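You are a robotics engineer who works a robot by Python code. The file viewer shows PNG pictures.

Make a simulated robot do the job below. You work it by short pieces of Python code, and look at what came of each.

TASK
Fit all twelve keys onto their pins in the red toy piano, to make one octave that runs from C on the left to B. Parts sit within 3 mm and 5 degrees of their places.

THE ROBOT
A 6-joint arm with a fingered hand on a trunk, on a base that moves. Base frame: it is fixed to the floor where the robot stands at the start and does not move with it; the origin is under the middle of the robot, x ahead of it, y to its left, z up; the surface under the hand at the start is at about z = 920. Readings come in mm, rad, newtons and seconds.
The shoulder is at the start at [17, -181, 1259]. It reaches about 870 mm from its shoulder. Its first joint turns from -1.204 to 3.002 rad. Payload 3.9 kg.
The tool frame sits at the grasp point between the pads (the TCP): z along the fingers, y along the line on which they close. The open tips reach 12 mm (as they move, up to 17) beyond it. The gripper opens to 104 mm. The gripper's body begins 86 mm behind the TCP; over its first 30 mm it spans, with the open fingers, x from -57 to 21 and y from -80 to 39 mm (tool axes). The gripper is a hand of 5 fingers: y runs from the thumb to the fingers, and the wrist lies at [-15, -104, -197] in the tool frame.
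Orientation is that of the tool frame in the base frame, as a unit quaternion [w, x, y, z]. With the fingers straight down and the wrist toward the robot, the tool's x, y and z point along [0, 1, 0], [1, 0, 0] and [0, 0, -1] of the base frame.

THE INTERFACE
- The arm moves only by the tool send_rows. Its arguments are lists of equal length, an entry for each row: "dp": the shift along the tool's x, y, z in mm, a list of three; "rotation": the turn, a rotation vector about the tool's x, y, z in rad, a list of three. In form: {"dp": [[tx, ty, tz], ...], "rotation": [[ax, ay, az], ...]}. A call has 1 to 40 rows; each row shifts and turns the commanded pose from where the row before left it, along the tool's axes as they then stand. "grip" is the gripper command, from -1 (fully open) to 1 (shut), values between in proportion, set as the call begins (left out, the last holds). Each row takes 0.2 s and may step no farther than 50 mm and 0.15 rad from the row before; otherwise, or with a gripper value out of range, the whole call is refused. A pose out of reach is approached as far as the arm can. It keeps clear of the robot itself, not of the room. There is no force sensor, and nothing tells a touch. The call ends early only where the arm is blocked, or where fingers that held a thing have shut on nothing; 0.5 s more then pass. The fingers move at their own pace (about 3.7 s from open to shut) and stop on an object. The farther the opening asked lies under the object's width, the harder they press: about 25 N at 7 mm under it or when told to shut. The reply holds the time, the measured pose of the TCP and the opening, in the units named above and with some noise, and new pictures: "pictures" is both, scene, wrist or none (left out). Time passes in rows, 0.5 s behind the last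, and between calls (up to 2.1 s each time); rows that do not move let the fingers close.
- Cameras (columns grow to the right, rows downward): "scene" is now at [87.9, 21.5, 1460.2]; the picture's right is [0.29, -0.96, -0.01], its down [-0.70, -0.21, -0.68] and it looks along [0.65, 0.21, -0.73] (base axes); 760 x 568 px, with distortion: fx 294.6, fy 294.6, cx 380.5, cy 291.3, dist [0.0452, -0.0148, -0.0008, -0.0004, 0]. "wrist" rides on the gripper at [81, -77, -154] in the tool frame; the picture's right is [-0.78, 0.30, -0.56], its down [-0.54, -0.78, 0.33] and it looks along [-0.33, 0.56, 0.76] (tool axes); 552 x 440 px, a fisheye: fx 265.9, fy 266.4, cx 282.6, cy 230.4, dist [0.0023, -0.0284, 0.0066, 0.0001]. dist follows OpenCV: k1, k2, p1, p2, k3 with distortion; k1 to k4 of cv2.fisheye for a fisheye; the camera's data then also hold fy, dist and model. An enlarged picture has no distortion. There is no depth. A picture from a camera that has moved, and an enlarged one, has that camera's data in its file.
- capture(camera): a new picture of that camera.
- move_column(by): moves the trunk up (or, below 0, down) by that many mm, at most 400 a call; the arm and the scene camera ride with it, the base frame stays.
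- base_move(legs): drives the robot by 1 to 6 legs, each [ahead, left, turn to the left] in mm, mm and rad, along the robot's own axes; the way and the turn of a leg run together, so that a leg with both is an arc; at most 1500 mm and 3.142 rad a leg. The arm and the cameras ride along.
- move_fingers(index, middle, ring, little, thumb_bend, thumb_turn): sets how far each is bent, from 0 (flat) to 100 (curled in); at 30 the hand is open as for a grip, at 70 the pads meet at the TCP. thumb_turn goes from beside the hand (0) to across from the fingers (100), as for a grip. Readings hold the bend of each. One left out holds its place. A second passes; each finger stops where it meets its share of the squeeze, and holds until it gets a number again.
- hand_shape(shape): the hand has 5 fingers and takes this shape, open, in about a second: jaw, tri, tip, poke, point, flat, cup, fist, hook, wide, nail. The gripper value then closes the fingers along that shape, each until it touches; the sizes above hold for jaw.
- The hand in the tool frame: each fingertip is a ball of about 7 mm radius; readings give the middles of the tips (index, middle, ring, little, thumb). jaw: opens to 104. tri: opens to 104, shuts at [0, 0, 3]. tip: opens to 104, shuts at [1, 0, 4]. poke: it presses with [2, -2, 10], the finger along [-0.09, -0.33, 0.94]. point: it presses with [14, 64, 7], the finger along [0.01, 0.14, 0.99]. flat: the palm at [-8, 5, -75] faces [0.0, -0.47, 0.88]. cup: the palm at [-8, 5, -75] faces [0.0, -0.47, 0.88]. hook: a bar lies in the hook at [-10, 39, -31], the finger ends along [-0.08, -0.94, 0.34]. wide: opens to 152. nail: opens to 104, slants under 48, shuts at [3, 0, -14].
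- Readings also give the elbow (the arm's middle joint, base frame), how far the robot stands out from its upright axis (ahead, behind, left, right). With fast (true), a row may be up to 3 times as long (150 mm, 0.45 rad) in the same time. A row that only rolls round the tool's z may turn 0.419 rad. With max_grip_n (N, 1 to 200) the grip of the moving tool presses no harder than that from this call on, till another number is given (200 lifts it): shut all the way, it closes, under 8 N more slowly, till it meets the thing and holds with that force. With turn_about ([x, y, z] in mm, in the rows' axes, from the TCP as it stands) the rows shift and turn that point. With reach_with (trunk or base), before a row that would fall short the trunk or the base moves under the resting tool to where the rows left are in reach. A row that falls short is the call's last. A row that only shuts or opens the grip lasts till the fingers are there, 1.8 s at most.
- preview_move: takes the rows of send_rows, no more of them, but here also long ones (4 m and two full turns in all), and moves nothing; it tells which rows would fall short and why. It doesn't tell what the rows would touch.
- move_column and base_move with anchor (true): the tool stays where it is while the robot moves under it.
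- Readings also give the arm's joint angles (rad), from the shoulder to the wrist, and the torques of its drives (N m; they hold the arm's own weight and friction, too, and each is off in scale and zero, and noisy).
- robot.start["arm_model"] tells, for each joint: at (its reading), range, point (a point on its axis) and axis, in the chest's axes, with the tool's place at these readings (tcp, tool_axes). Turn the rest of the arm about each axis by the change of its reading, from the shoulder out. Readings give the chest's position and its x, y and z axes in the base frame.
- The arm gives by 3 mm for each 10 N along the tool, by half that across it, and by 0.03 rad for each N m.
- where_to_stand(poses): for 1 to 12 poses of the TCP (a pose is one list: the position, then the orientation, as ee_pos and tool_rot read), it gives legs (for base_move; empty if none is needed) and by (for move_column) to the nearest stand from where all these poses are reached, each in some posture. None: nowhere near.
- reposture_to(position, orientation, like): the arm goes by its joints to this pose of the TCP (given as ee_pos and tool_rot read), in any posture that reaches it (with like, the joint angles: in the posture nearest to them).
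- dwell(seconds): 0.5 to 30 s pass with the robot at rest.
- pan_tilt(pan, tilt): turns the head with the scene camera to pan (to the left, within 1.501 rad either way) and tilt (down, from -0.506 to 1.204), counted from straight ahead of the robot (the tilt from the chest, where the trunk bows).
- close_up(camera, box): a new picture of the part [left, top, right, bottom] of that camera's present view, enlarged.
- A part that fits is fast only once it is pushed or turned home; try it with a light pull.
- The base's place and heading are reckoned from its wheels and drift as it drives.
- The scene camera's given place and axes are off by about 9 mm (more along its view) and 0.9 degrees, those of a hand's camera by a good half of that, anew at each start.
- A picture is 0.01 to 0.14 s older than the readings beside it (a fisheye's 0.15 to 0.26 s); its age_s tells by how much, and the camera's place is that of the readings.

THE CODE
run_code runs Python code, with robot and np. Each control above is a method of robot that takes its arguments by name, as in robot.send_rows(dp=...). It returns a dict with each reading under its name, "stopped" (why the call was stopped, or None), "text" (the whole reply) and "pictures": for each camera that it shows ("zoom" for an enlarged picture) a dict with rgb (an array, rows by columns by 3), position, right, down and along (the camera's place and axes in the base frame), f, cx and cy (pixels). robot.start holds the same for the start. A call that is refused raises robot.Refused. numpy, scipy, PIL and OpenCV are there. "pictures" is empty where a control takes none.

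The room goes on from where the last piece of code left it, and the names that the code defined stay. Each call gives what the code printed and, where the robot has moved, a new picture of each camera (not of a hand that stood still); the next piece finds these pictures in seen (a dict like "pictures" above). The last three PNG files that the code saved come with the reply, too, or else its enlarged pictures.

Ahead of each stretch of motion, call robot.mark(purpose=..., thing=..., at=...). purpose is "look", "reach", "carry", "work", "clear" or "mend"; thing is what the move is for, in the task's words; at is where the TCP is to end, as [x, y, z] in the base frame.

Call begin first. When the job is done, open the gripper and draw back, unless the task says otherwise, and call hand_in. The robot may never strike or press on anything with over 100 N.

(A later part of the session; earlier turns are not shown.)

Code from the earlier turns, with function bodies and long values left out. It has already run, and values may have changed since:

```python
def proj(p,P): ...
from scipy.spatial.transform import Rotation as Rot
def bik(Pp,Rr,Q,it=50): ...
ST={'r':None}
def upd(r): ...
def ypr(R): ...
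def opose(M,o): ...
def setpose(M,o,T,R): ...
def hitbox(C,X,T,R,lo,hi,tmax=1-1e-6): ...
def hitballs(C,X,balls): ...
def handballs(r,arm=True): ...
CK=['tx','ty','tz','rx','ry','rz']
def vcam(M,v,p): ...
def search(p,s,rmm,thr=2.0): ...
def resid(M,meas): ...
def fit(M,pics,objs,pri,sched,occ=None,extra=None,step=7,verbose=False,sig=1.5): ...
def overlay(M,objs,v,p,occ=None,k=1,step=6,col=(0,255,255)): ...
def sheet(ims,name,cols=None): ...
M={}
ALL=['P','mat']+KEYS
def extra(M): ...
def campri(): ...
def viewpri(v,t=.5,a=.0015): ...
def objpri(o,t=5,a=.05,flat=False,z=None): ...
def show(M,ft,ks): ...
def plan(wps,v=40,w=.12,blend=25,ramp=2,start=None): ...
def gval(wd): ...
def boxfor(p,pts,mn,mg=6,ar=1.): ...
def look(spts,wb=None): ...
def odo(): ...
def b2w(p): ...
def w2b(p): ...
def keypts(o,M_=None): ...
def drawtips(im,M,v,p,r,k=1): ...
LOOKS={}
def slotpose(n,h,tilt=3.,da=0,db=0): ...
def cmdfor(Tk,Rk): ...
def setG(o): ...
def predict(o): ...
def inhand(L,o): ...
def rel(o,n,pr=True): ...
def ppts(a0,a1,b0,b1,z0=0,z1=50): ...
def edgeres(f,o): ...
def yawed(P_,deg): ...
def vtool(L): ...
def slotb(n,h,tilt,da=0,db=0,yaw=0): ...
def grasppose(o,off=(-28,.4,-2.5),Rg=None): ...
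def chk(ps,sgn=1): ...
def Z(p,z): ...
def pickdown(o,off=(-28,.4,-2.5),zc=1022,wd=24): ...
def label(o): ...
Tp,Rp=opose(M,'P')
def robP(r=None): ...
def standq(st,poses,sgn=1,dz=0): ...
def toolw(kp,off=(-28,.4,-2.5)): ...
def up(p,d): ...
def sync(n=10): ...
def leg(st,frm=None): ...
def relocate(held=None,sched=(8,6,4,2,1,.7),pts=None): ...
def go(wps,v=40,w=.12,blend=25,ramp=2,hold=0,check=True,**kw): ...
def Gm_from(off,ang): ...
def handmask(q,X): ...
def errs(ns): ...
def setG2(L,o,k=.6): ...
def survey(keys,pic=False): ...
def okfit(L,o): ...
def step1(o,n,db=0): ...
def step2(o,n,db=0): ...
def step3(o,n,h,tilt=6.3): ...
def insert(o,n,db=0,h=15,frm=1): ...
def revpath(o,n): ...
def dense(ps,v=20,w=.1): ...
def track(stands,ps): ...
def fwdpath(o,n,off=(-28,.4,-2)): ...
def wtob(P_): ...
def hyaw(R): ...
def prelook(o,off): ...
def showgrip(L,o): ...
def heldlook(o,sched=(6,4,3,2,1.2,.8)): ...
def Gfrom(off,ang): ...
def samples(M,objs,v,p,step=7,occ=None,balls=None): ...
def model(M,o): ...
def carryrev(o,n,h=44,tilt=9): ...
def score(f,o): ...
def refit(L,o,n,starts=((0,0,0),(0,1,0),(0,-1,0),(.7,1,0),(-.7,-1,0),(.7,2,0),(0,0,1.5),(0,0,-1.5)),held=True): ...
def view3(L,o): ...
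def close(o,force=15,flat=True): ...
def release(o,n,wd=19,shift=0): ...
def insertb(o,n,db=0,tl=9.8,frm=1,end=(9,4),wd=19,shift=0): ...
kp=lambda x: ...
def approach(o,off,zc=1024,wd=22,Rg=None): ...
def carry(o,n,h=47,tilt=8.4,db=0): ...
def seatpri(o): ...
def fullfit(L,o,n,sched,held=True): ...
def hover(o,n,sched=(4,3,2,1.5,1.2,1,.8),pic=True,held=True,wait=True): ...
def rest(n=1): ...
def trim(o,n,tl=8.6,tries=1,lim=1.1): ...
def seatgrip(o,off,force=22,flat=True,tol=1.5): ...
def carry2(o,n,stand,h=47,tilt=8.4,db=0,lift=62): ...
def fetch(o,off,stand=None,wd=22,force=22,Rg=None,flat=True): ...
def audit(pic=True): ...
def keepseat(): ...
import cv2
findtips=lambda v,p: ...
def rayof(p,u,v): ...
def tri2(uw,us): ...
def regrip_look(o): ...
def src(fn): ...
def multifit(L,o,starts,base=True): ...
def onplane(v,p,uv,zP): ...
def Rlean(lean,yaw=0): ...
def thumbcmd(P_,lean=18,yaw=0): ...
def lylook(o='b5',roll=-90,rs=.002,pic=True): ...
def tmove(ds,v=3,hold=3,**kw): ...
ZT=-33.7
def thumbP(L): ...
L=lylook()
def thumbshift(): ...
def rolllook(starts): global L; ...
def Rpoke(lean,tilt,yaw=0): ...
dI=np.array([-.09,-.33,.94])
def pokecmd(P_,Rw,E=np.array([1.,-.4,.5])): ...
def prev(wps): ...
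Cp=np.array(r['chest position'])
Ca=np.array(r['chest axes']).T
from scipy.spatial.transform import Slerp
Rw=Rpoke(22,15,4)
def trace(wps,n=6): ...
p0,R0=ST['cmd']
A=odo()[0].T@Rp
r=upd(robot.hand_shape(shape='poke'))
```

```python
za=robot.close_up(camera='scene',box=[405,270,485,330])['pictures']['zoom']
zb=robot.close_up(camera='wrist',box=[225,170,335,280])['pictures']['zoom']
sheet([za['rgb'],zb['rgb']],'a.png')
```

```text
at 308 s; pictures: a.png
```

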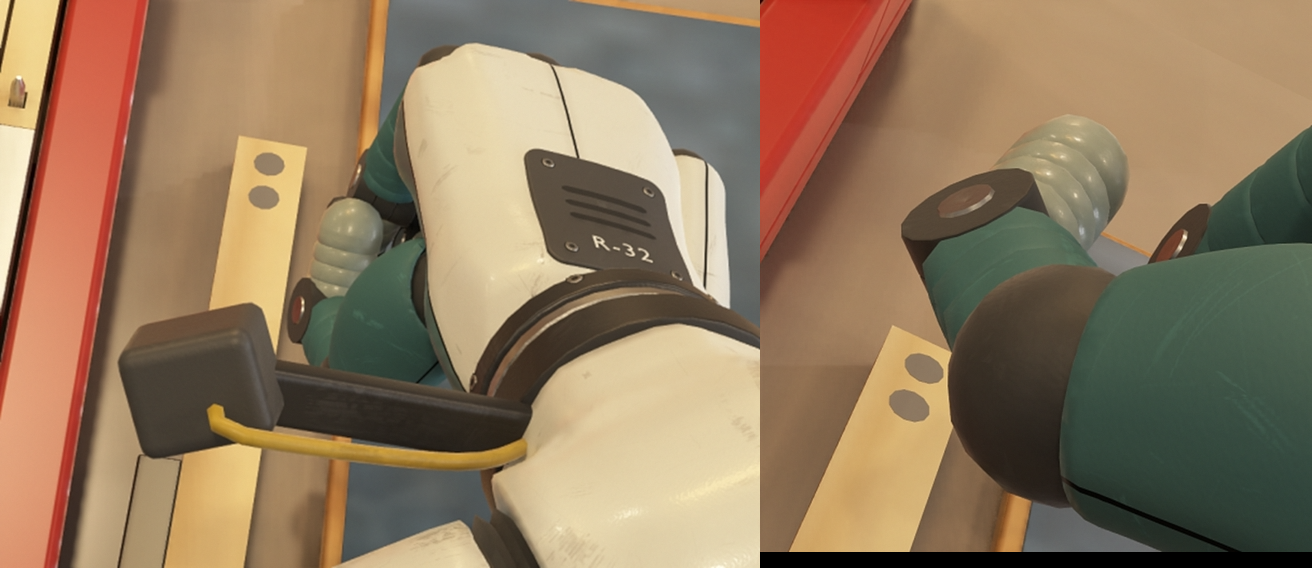

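```python
rr=ST['r']; pe=np.array(rr['ee_pos']); q=rr['tool_rot']; Re=Rot.from_quat([*q[1:],q[0]]).as_matrix()
res=[]
for uw,us in [((965-760,200),(298,310)),((1075-760,168),(352,228))]:
    o1,d1=rayof(zb,*uw); o2,d2=rayof(za,*us)
    t=np.linalg.lstsq(np.c_[d1,-d2],o2-o1,rcond=None)[0]
    res.append(Re.T@(o1+t[0]*d1-pe)); print(res[-1].round(1),(Re.T@(o2+t[1]*d2-pe)).round(1))
o1,d1=rayof(zb,1070-760,385); print('MCP ray',[(Re.T@(o1+t_*d1-pe)).round().tolist()+[round(120*t_/zb['f'],1)] for t_ in (120,130,140)])
IX=np.array([2.5,2.5,3.5]); IP=res[0]-[9,0,0]
def boxd(P_,lo,hi): return np.linalg.norm(np.maximum(0,np.maximum(np.array(lo)-P_,P_-np.array(hi))))
for le,ti,ya,ax in ((22,15,4,5),(22,15,4,14),(17,20,8,10),(15,22,8,10)):
    Rq=Rp.T@Rpoke(le,ti,ya); out=[]
    for th_ in (0,30,50,65,80,90):
        t=np.radians(th_); s=6.5*t; x=-s*np.cos(t)+18.95*np.sin(t); z_=s*np.sin(t)+18.95*np.cos(t)-1.5
        c=np.array([ax,-x,max(z_,15.5)]); Rk=Rot.from_euler('x',th_-90,degrees=True).as_matrix(); row=[]
        for Pn,rad in ((IP,10),(np.array([10,-38,-42.]),13)):
            k=Rk.T@(c+Rq@(Pn-IX))+[0,6.22,-19.93]
            row.append(round(min(boxd(k,(-115,-6.2,-20),(92,6.2,0)),boxd(k,(-115,-5,0),(-26,5,11.9)))-rad,1))
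        out.append(row)
    print(le,ti,ya,ax,(Rq@dI).round(2),np.array(out).T.tolist())
```

```text
[  69.4  -50.  -119.7] [  51.5  -48.7 -126.3]
[ 50.7 -12.2 -82.2] [ 29.2 -14.2 -89.2]
MCP ray [[34.0, -15.0, -61.0, 11.1], [31.0, -10.0, -53.0, 12.1], [27.0, -5.0, -45.0, 13.0]]
22 15 4 5 [ 0.03  0.17 -0.98] [[101.4, 87.3, 80.2, 78.5, 79.5, 80.2], [20.2, 18.3, 13.9, 10.1, 5.3, 3.3]]
22 15 4 14 [ 0.03  0.17 -0.98] [[101.4, 87.3, 80.2, 78.5, 79.5, 80.2], [20.2, 18.3, 13.9, 10.1, 5.3, 3.3]]
17 20 8 10 [-0.08  0.25 -0.97] [[111.1, 99.1, 91.2, 88.5, 88.4, 89.7], [25.9, 25.7, 22.2, 18.7, 13.8, 11.6]]
15 22 8 10 [-0.11  0.28 -0.95] [[114.4, 103.4, 95.2, 92.4, 92.0, 93.2], [27.8, 27.8, 24.4, 20.8, 16.0, 13.8]]
at 308 s; pictures: none, as the robot has not moved
```

```python
Rw=Rpoke(19,21,0); TH=IX.copy()
go([pokecmd((-48,-155.5,-4),Rw)],v=8,w=.05,ramp=1,hold=4)
r=ST['r']; print(r['fingertips'],r['bend'])
WB2=[[190,200,330,340],[120,290,270,440],[40,190,200,350],[90,100,250,260],[240,160,340,260]]
def pokelook(starts=(-90,),free=False):
    global L
    T0,R0_=opose(M,'b5'); piv=T0+R0_@[0,6.22,-19.93]; yw=ypr(R0_)[0]
    L=look([keypts('b5')],WB2)
    pr={**viewpri(L['sv'],.7,.0015),**viewpri(L['wv'],2,.004)}; oth=['A','B','b4','G','b3','F']
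    for k in oth: pr.update(seatpri(k))
    f_=fit(M,L['pics'],['P']+oth+([] if free else ['b5']),pr,(4,3,2,1.5,1,.8),occ=ALL); print(f_['st'],[round(float(M[L['wv']+'.'+k]),3) for k in CK])
    if free:
        res=[]
        for ro in starts:
            R_=Rot.from_euler('ZYX',[yw,0,np.radians(ro)]).as_matrix(); setpose(M,'b5',piv-R_@[0,6.22,-19.93],R_)
            pk=objpri('b5',2,.05); pk['b5.pit']=(0,.002); pk['b5.rol']=(None,.2)
            f_=fit(M,L['pics'],['b5'],pk,(2.5,2,1.5,1,.8),occ=ALL); res.append((sum(a*q for a,q in f_['st'].values()),opose(M,'b5'),f_['st']))
        res.sort(key=lambda x:-x[0])
        for sc,(T_,R_),st in res[:2]: print(round(sc),np.degrees(ypr(Rp.T@R_)).round(1),[(Rp.T@(T_+R_@[x,6.22,-19.93]-Tp))[1:].round(1).tolist() for x in (-115.5,5,91.6)],st)
        setpose(M,'b5',*res[0][1])
    print('index',thumbP(L).round(1),L['r']['fingertips'][0])
    pv,Rv=vtool(L); ims=[]
    for v,p in L['pics'][:3]:
        im=np.array(overlay(M,['b5'],v,p)).copy(); c=vcam(M,v,p); tw=pv+Rv@TH; uv=np.ravel(proj(c,tw)[0]); d=np.linalg.norm(tw-b2w(np.array(p['position'])))
        cv2.circle(im,(int(uv[0]),int(uv[1])),int(6.5*p['f']/d),(255,255,0),1); ims.append(im)
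    sheet(ims,'a.png')
pokelook()
```

```text
rows 9 t 309.9 pos [585.8 254.8 954.1] err [-1.2 -1.3  0.8] [ 0.26  0.21 -0.1 ] w 0.0 trunk 9.0 q [-0.18  0.14  2.03 -0.2  -0.88  0.83]
[[2.6, -0.2, 3.1], [-8.7, -4.1, -46.9], [-25.2, -6.4, -55.4], [-37.0, -8.2, -61.6], [5.7, -4.6, -40.9]] [71.0, 93.0, 95.0, 96.0, 100.0, 100.0]
{('S150', 'P'): (100, 0.65), ('S150', 'A'): (200, 0.97), ('S150', 'B'): (242, 0.81), ('S150', 'b4'): (55, 0.69), ('S150', 'G'): (192, 0.99), ('S150', 'b3'): (48, 0.81), ('S150', 'F'): (115, 1.0), ('S150', 'b5'): (102, 0.96), ('W150', 'P'): (156, 0.83), ('W150', 'B'): (466, 0.91), ('W150', 'b5'): (430, 0.72), ('W150', 'A'): (346, 0.92), ('W150', 'b4'): (208, 0.95), ('W150', 'G'): (261, 0.94), ('W150', 'b3'): (210, 0.97), ('W150', 'F'): (204, 0.98)} [2.628, -2.442, -0.167, -0.0, -0.003, 0.001]
index [ -48.6 -157.2   -4.3] [2.6, -0.2, 3.1]
at 310 s; pictures: scene, wrist, a.png
```

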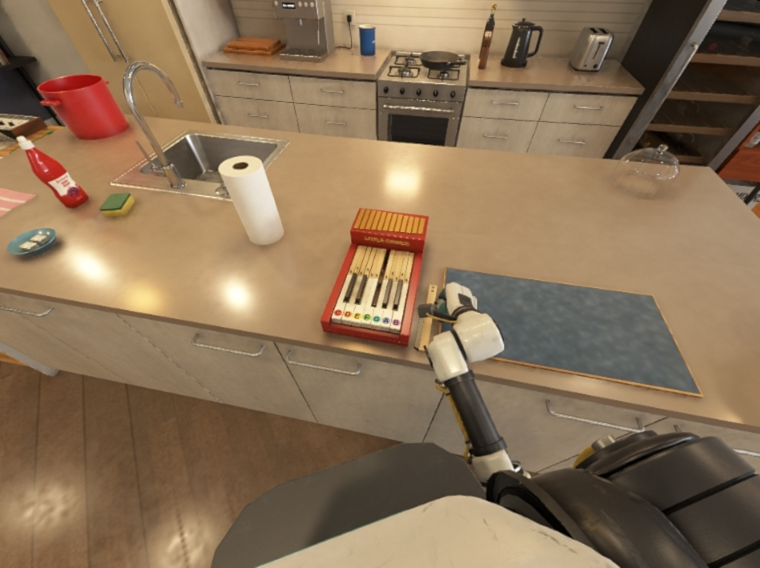

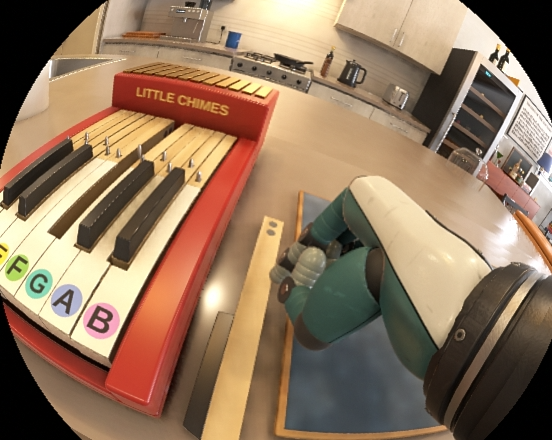

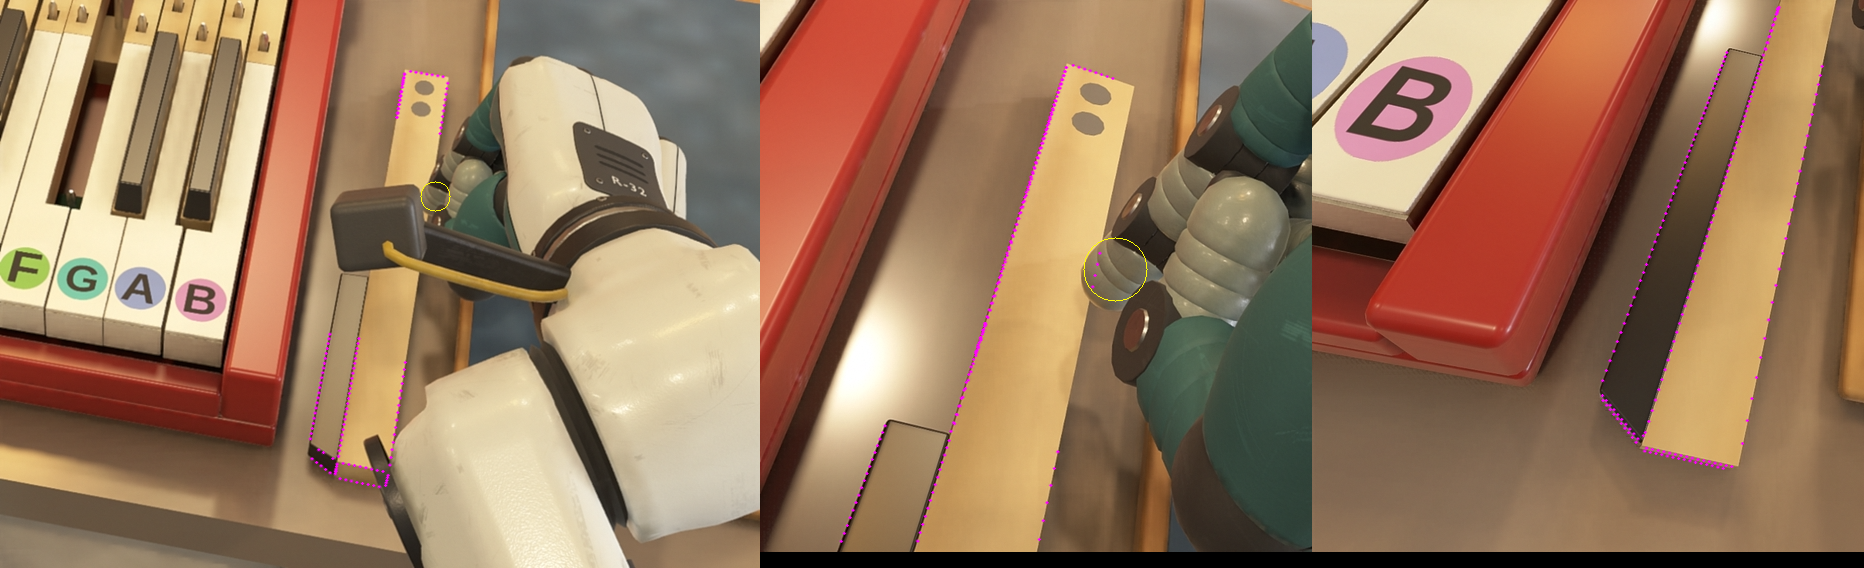

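```python
TH=np.array([2.6,0,3.3]); th=thumbP(L); print(th)
PB=-155.7
def rp(x,z): return np.array([-51,PB-x,ZT+z])
tmove([rp(-2.2,22)-th,rp(-2.2,16.3)-th,rp(7,16.0)-th],v=1.8,hold=3,blend=.2)
pokelook((-90,-80,-70,-60,-50),True)
```

```text
[ -50.985 -156.885   -4.794]
rows 16 t 313.2 pos [586.  251.7 940.4] err [-0.1  1.3 -0. ] [-0.01  0.16 -0.07] w 0.0 trunk 9.0 q [-0.19  0.15  1.99 -0.21 -0.83  0.85]
{('S151', 'P'): (100, 0.59), ('S151', 'A'): (200, 0.99), ('S151', 'B'): (249, 0.8), ('S151', 'b4'): (55, 0.73), ('S151', 'G'): (178, 0.97), ('S151', 'b3'): (45, 0.84), ('S151', 'F'): (115, 0.99), ('W151', 'P'): (114, 0.84), ('W151', 'A'): (317, 0.92), ('W151', 'B'): (478, 0.93), ('W151', 'b4'): (205, 0.95), ('W151', 'G'): (219, 0.97), ('W151', 'b3'): (180, 0.97), ('W151', 'F'): (182, 1.0)} [2.41, -2.174, 0.998, 0.001, 0.003, 0.001]
492 [ -1.9   0.1 -90.2] [[-151.7, -33.1], [-155.7, -33.3], [-158.6, -33.4]] {('S151', 'b5'): (101, 0.84), ('W151', 'b5'): (424, 0.96)}
460 [ -1.9   0.1 -90.2] [[-151.7, -33.2], [-155.7, -33.3], [-158.6, -33.4]] {('S151', 'b5'): (100, 0.84), ('W151', 'b5'): (392, 0.96)}
index [ -50.1 -160.9  -16.8] [2.6, -0.2, 3.1]
at 313 s; pictures: scene, wrist, a.png
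```

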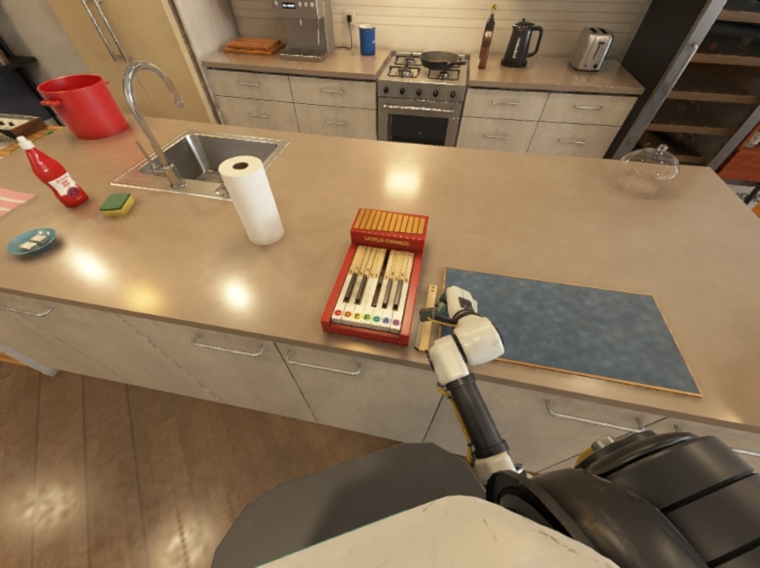

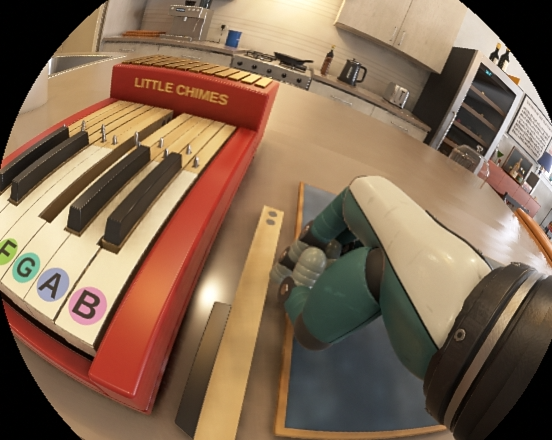

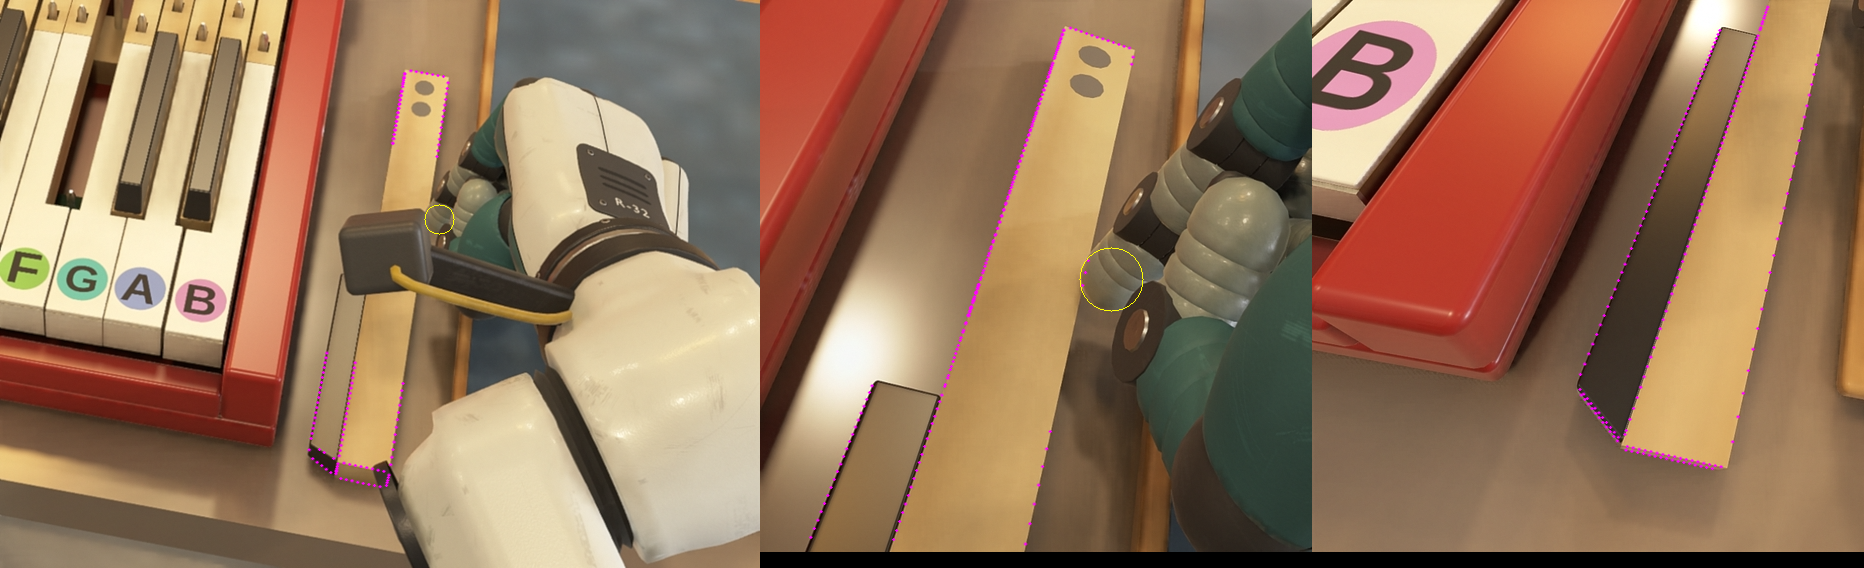

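```python
print(LOOKS[150]['r']['joint torques'],LOOKS[151]['r']['joint torques'])
th=thumbP(L); pc,Rc=ST['cmd']; A=odo()[0].T@Rp
tipc=pc+Rc@TH; OFS=tipc-A@th      # command = OFS + A @ (piano position of the tip)
Rw=Rpoke(19,8,0); Rb=odo()[0].T@Rw
def tipcmd(P_,R_=None):
    R_=Rb if R_ is None else R_
    return (OFS+A@P_-R_@TH,R_)
go([tipcmd(rp(5,21),Rc),tipcmd(rp(-1.6,23))],v=3,w=.05,blend=1.5,ramp=0,hold=3)
print(ST['r']['joint torques'])
pokelook()
th=thumbP(L); OFS=OFS+A@((rp(-1.6,23)-th)*[.5,.8,.6])
BX=[255,235,325,305]
zref=robot.close_up(camera='wrist',box=BX)['pictures']['zoom']
go([tipcmd(rp(-1.4,20)),tipcmd(rp(-1.4,14.8))],v=2,blend=.5,ramp=0,hold=3)
print(ST['r']['joint torques'])
pokelook((-90,-84),True)
z=robot.close_up(camera='wrist',box=BX)['pictures']['zoom']; sheet([zref['rgb'],z['rgb']],'b.png')
```

```text
[10.33, 2.87, 0.38, 8.71, -1.28, 1.18, -0.18] [10.02, 2.76, 0.48, 8.32, -1.3, 1.2, -0.15]
rows 9 t 315.1 pos [585.5 258.3 945.5] err [-0.8  0.6 -1.8] [ 0.93 -0.04 -0.07] w 0.0 trunk 9.0 q [-0.11  0.01  1.98 -0.38 -0.96  0.64]
[10.84, 1.26, 0.45, 8.92, -1.28, 1.19, -0.15]
{('S152', 'P'): (91, 0.8), ('S152', 'A'): (179, 0.87), ('S152', 'B'): (129, 0.68), ('S152', 'b4'): (43, 0.93), ('S152', 'G'): (195, 0.88), ('S152', 'b3'): (51, 0.76), ('S152', 'F'): (151, 0.73), ('S152', 'b5'): (25, 0.96), ('W152', 'P'): (181, 0.35), ('W152', 'B'): (488, 0.86), ('W152', 'b5'): (230, 0.63), ('W152', 'A'): (376, 0.86), ('W152', 'b4'): (185, 0.93), ('W152', 'G'): (256, 0.93), ('W152', 'b3'): (176, 0.8), ('W152', 'F'): (216, 0.86)} [4.994, 0.572, 2.845, -0.001, -0.022, 0.019]
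index [ -51.3 -153.8  -16. ] [2.6, -0.2, 3.1]
rows 6 t 316.4 pos [585.7 257.2 941.4] err [-0.7 -0.1 -0.9] [ 0.93 -0.04 -0.07] w 0.0 trunk 9.0 q [-0.12  0.02  1.97 -0.38 -0.94  0.65]
[10.62, 2.12, 0.46, 8.29, -1.3, 1.07, -0.16]
{('S153', 'P'): (95, 0.75), ('S153', 'A'): (182, 0.99), ('S153', 'B'): (128, 0.82), ('S153', 'b4'): (50, 0.58), ('S153', 'G'): (178, 0.97), ('S153', 'b3'): (51, 0.51), ('S153', 'F'): (115, 0.98), ('W153', 'P'): (152, 0.61), ('W153', 'B'): (574, 0.9), ('W153', 'A'): (369, 0.89), ('W153', 'b4'): (185, 0.96), ('W153', 'G'): (236, 0.97), ('W153', 'b3'): (176, 0.94), ('W153', 'F'): (178, 0.96)} [2.551, -0.226, 1.344, -0.001, -0.0, -0.0]
280 [  -1.9   -0.  -103.8] [[-154.7, -31.2], [-158.8, -31.2], [-161.7, -31.2]] {('S153', 'b5'): (25, 0.08), ('W153', 'b5'): (348, 0.8)}
276 [  -2.3   -0.1 -100.3] [[-153.9, -32.9], [-158.8, -32.8], [-162.3, -32.7]] {('S153', 'b5'): (6, 0.5), ('W153', 'b5'): (427, 0.64)}
index [ -52.7 -156.   -16.5] [2.6, -0.2, 3.1]
at 316 s; pictures: scene, wrist, a.png, b.png
```

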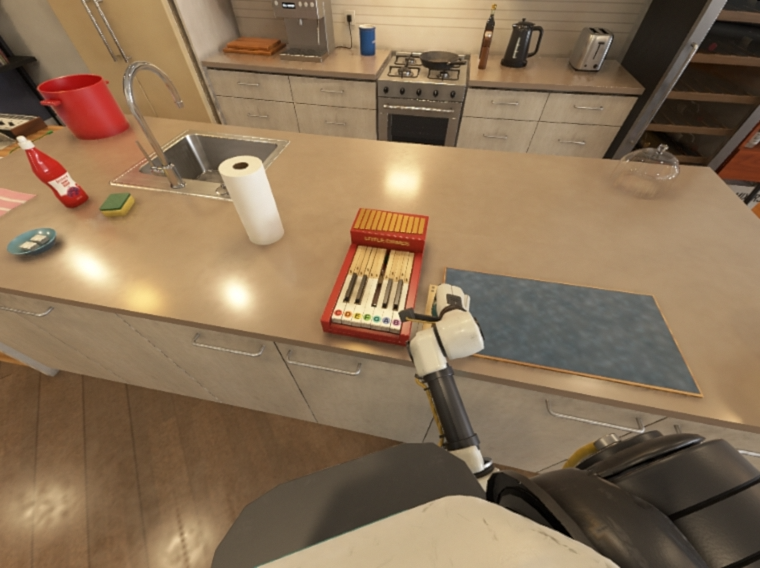

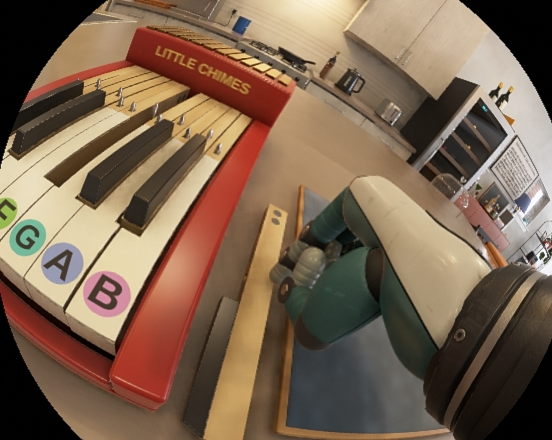

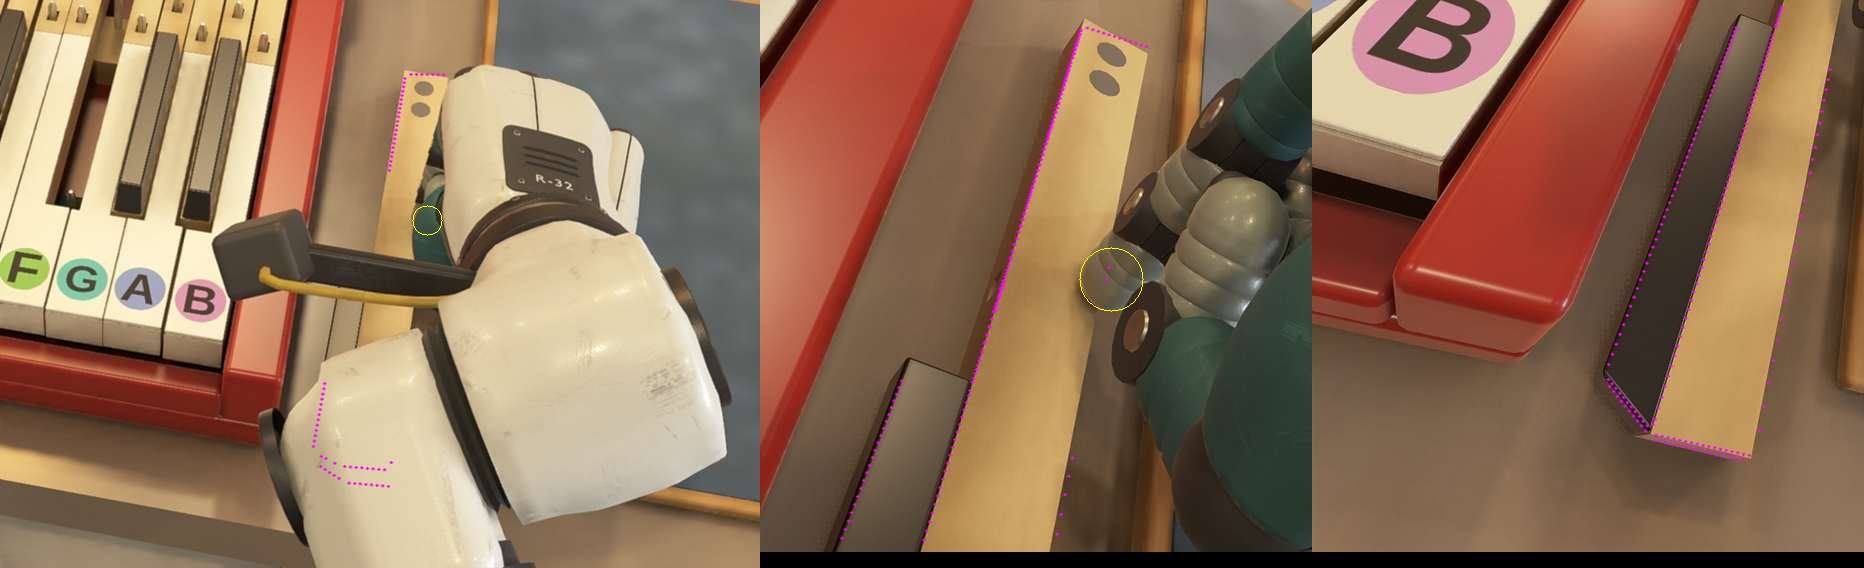

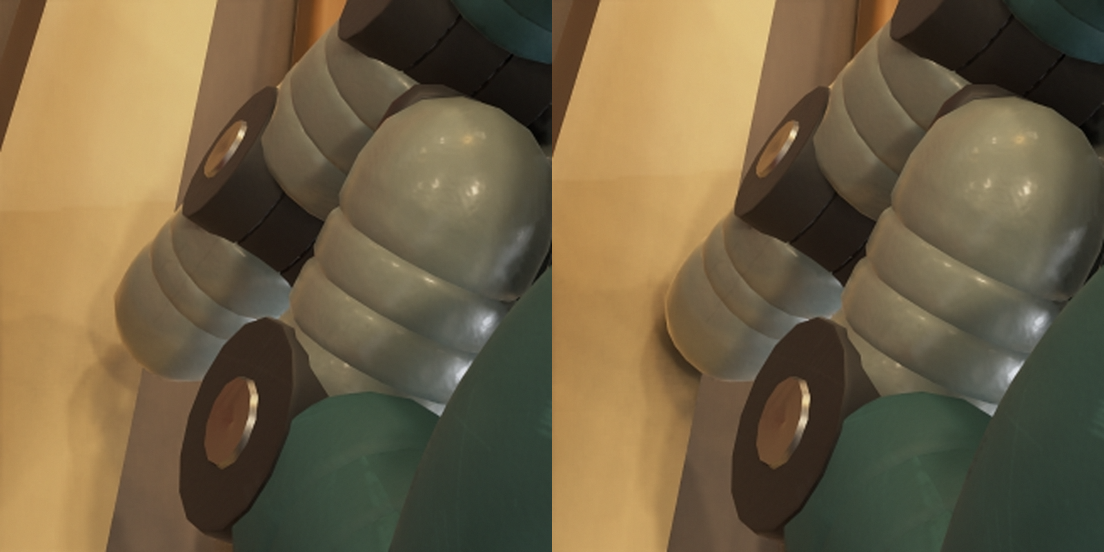

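```python
Rk=Rp@Rot.from_euler('ZYX',[np.radians(-1.9),0,-np.pi/2]).as_matrix(); LY=(Tp+Rp@np.array([-56.3,-135.55,-27.3]),Rk); setpose(M,'b5',*LY)
tmove([(0,1.0,-.3),(0,1.2,-2.7)],v=1.2,hold=3,blend=.3)
print(ST['r']['joint torques'],ST['r']['fingertips'][0])
z2=robot.close_up(camera='wrist',box=BX)['pictures']['zoom']; sheet([z['rgb'],z2['rgb']],'b.png')
```

```text
rows 6 t 318.1 pos [586.8 259.1 940.7] err [0.2 0.7 1.1] [ 1.07 -0.23  0.02] w 0.0 trunk 9.0 q [-0.12  0.02  1.96 -0.38 -0.94  0.65]
[8.58, 1.76, 0.59, 7.3, -0.79, 0.42, -0.26] [2.6, -0.2, 3.1]
at 318 s; pictures: scene, wrist, b.png
```

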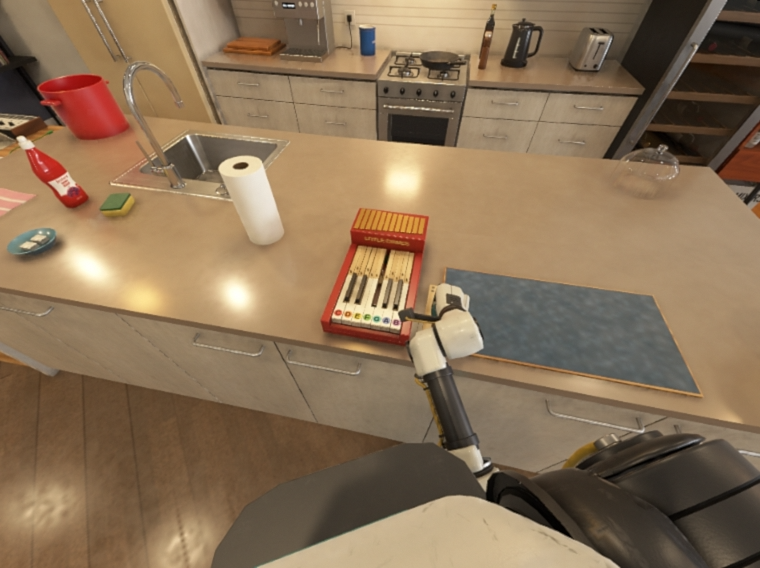

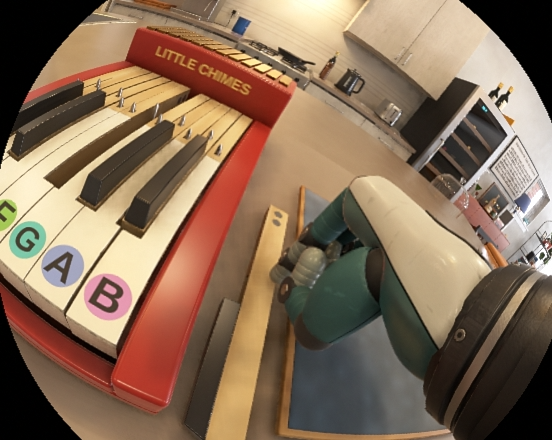

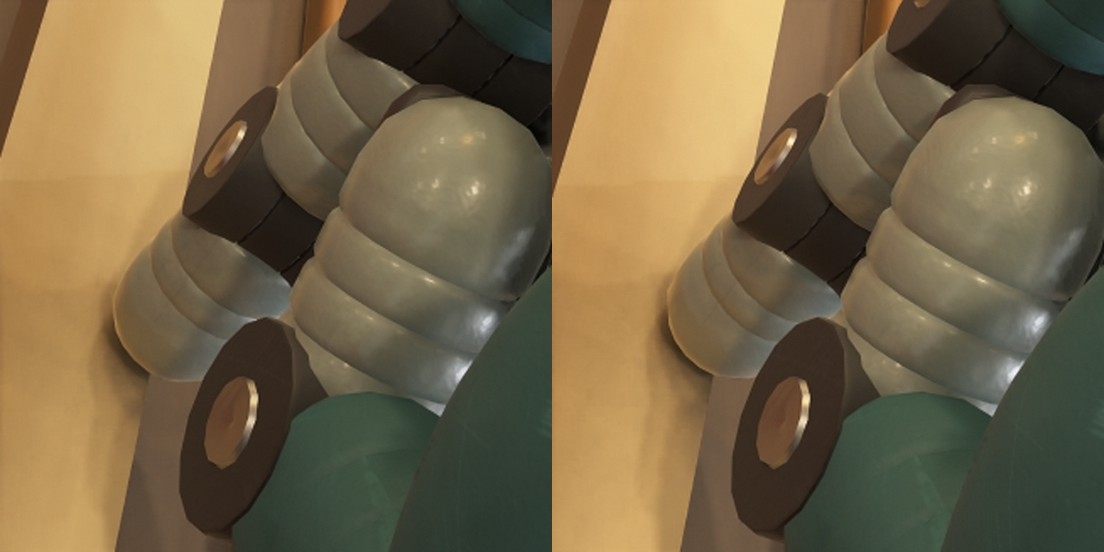

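```python
c_press=ST['cmd'][0].copy()
tmove([(0,-8,-.2)],v=1.4,hold=3)
print(ST['r']['joint torques'],ST['r']['fingertips'][0])
z2=robot.close_up(camera='wrist',box=[130,190,380,440])['pictures']['zoom']; z3=robot.close_up(camera='wrist',box=BX)['pictures']['zoom']
zs=robot.close_up(camera='scene',box=[390,270,490,345])['pictures']['zoom']; sheet([zs['rgb'],z2['rgb'],z3['rgb']],'b.png')
```

```text
rows 9 t 320.0 pos [583.5 250.6 938.7] err [-1.9  0.1 -0.7] [ 0.95  0.12 -0.06] w 0.0 trunk 9.0 q [-0.13  0.04  1.97 -0.37 -0.93  0.67]
[11.28, 1.51, 0.32, 8.41, -1.38, 1.06, -0.21] [2.1, -1.9, 2.1]
at 320 s; pictures: scene, wrist, b.png
```

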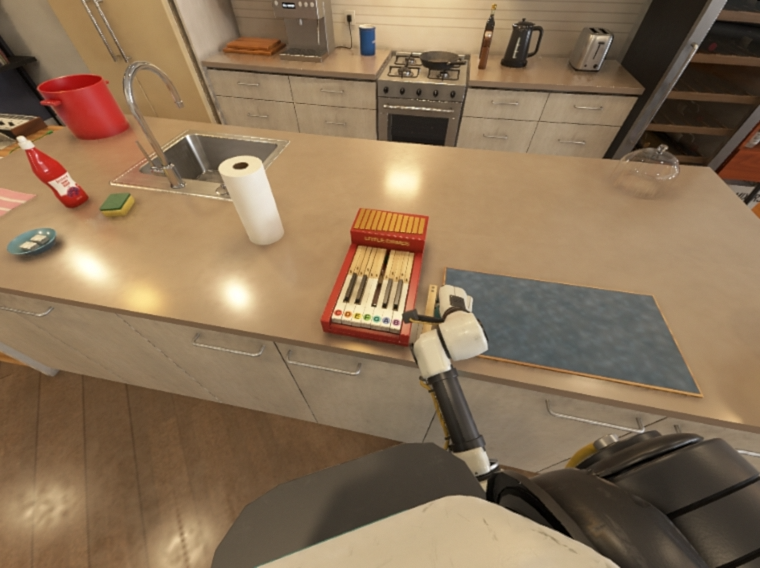

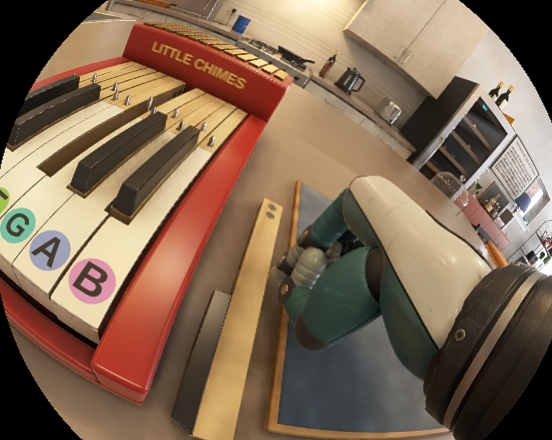

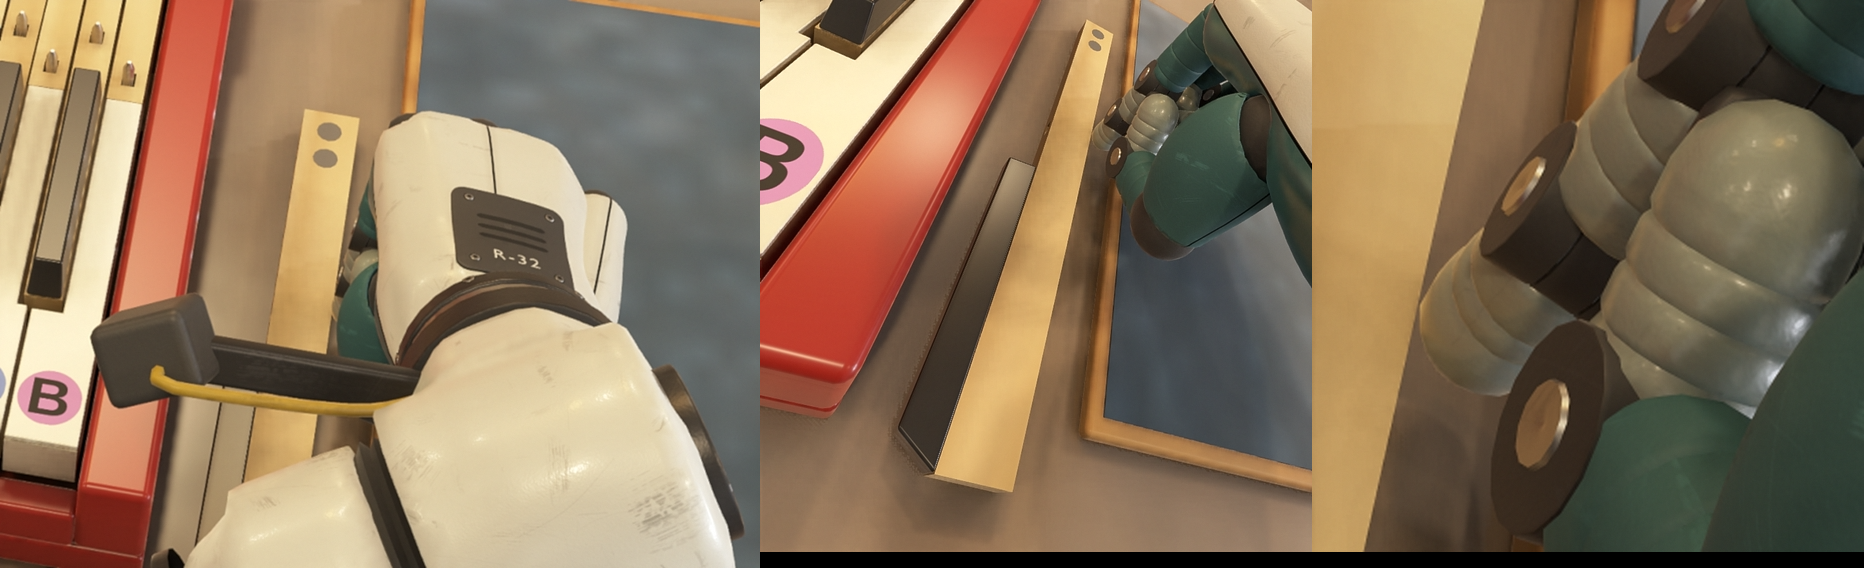

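```python
setpose(M,'b5',*LY)
L=look([keypts('b5')],WB2)
pr={**viewpri(L['sv'],.7,.0015),**viewpri(L['wv'],2,.004)}; oth=['A','B','b4','G','b3','F']
for k in oth: pr.update(seatpri(k))
for k,v in zip(CK,[2.5,-.5,1,0,0,0]): M[L['wv']+'.'+k]=v
f_=fit(M,L['pics'],['P']+oth,pr,(3,2,1.5,1,.8),occ=ALL); print([round(float(M[L['wv']+'.'+k]),3) for k in CK])
pk=objpri('b5',2,.05); pk['b5.pit']=(0,.001); pk['b5.rol']=(None,.002); pk['b5.z']=(None,.4)
f_=fit(M,L['pics'],['b5'],pk,(2.5,2,1.5,1,.8),occ=ALL); T_,R_=opose(M,'b5')
print(f_['st'],[(Rp.T@(T_+R_@[x,6.22,-19.93]-Tp)).round(1).tolist() for x in (-115.5,5,91.6)],thumbP(L))
ims=[LOOKS[k]['pics'][0][1]['rgb'][40:200,340:520] for k in (150,151,153,154)]
print([LOOKS[k]['pics'][0][1]['cx'] for k in (150,151,153,154)])
sheet([cv2.resize(i,None,fx=2.5,fy=2.5,interpolation=cv2.INTER_CUBIC) for i in ims],'a.png')
for k in (125,126,128,129,130,139,140,141,143,144): print(k,LOOKS[k]['r']['joint angles'],LOOKS[k]['r']['joint torques'])
```

```text
[0.971, 0.417, 0.647, -0.001, -0.0, 0.002]
{('S154', 'b5'): (14, 0.79), ('W154', 'b5'): (344, 0.47)} [[-172.5, -152.4, -33.7], [-52.1, -157.6, -33.7], [34.4, -161.3, -33.6]] [ -52.226 -162.986  -19.611]
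[106.6, 106.3, 105.6, 105.6]
125 [0.019, 0.588, 0.0, 2.058, 0.878, -1.447, -0.478] [13.38, 6.97, 0.23, 7.37, -0.05, 1.5, -0.12]
126 [0.059, 0.703, 0.0, 1.934, 1.222, -1.4, -0.747] [12.31, 7.34, 0.13, 6.76, 0.43, 0.69, -0.16]
128 [0.056, 0.698, 0.0, 1.932, 1.216, -1.403, -0.752] [13.32, 9.37, 0.25, 6.17, -0.11, 0.75, -0.19]
129 [0.061, 0.745, 0.0, 1.976, 1.253, -1.407, -0.702] [13.34, 9.71, 0.38, 6.37, -0.15, 0.95, -0.12]
130 [0.461, 0.014, 0.0, 1.794, 0.532, -1.658, -0.977] [20.85, -0.08, 1.02, 7.89, -0.02, 0.97, -0.14]
139 [0.241, 1.122, 0.0, 1.011, 1.754, -1.592, -1.637] [12.17, 17.92, 0.25, 4.23, 0.24, 0.11, -0.14]
140 [0.241, 1.122, 0.0, 1.011, 1.754, -1.593, -1.637] [13.02, 17.73, 0.44, 3.8, 0.22, 0.11, -0.19]
141 [0.199, 1.18, 0.0, 1.072, 1.822, -1.581, -1.595] [13.31, 17.96, 0.09, 3.13, 0.27, 0.14, -0.16]
143 [0.15, 1.286, 0.0, 1.147, 1.939, -1.567, -1.538] [12.93, 18.08, 0.17, 2.69, 0.17, 0.08, -0.18]
144 [0.466, 0.031, 0.0, 1.789, 0.52, -1.656, -0.956] [20.49, 0.85, 0.54, 7.32, -0.06, 0.86, -0.15]
at 320 s; pictures: a.png
```

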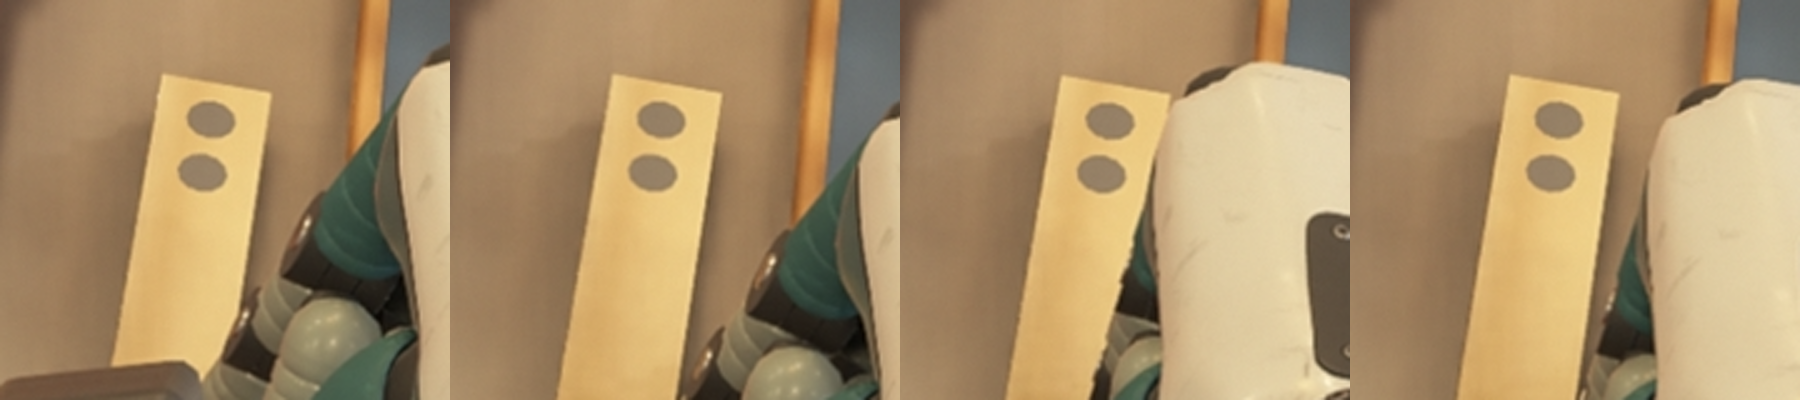

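```python
setpose(M,'b5',*LY)
def pm(ds,v=1.5,hold=3,blend=.3):
    A=odo()[0].T@Rp; Rc=ST['cmd'][1]
    go([(c_press+A@np.array([0,-x,z_],float),Rc) for x,z_ in ds],v=v,blend=blend,ramp=0,hold=hold)
    print(ST['r']['joint torques'],ST['r']['fingertips'][0])
def snap(name):
    z2=robot.close_up(camera='wrist',box=[130,190,380,440])['pictures']['zoom']; z3=robot.close_up(camera='wrist',box=[240,235,320,315])['pictures']['zoom']
    zs=robot.close_up(camera='scene',box=[390,270,490,345])['pictures']['zoom']; sheet([zs['rgb'],z2['rgb'],z3['rgb']],name)
pm([(7,5.5),(-.8,5.5),(-.8,-2.6)],v=2.5,blend=[1.5,.8]); snap('a.png')
pm([(3.2,-2.8)],v=1.2); snap('b.png')
```

```text
rows 12 t 322.9 pos [584.5 258.1 941.1] err [-2.2 -1.1  4.1] [ 1.01 -0.12 -0.06] w 0.0 trunk 9.0 q [-0.12  0.01  1.97 -0.38 -0.94  0.65]
[9.56, 1.99, 0.13, 7.17, -1.15, 0.91, -0.18] [2.0, -1.7, 3.3]
rows 7 t 324.9 pos [584.3 254.8 940.9] err [-1.8 -0.5  4.1] [ 1.01 -0.12 -0.06] w 0.0 trunk 9.0 q [-0.13  0.03  1.97 -0.38 -0.94  0.66]
[8.59, 0.98, 0.41, 6.55, -0.99, 0.55, -0.27] [2.2, 3.6, 3.8]
at 325 s; pictures: scene, wrist, a.png, b.png
```

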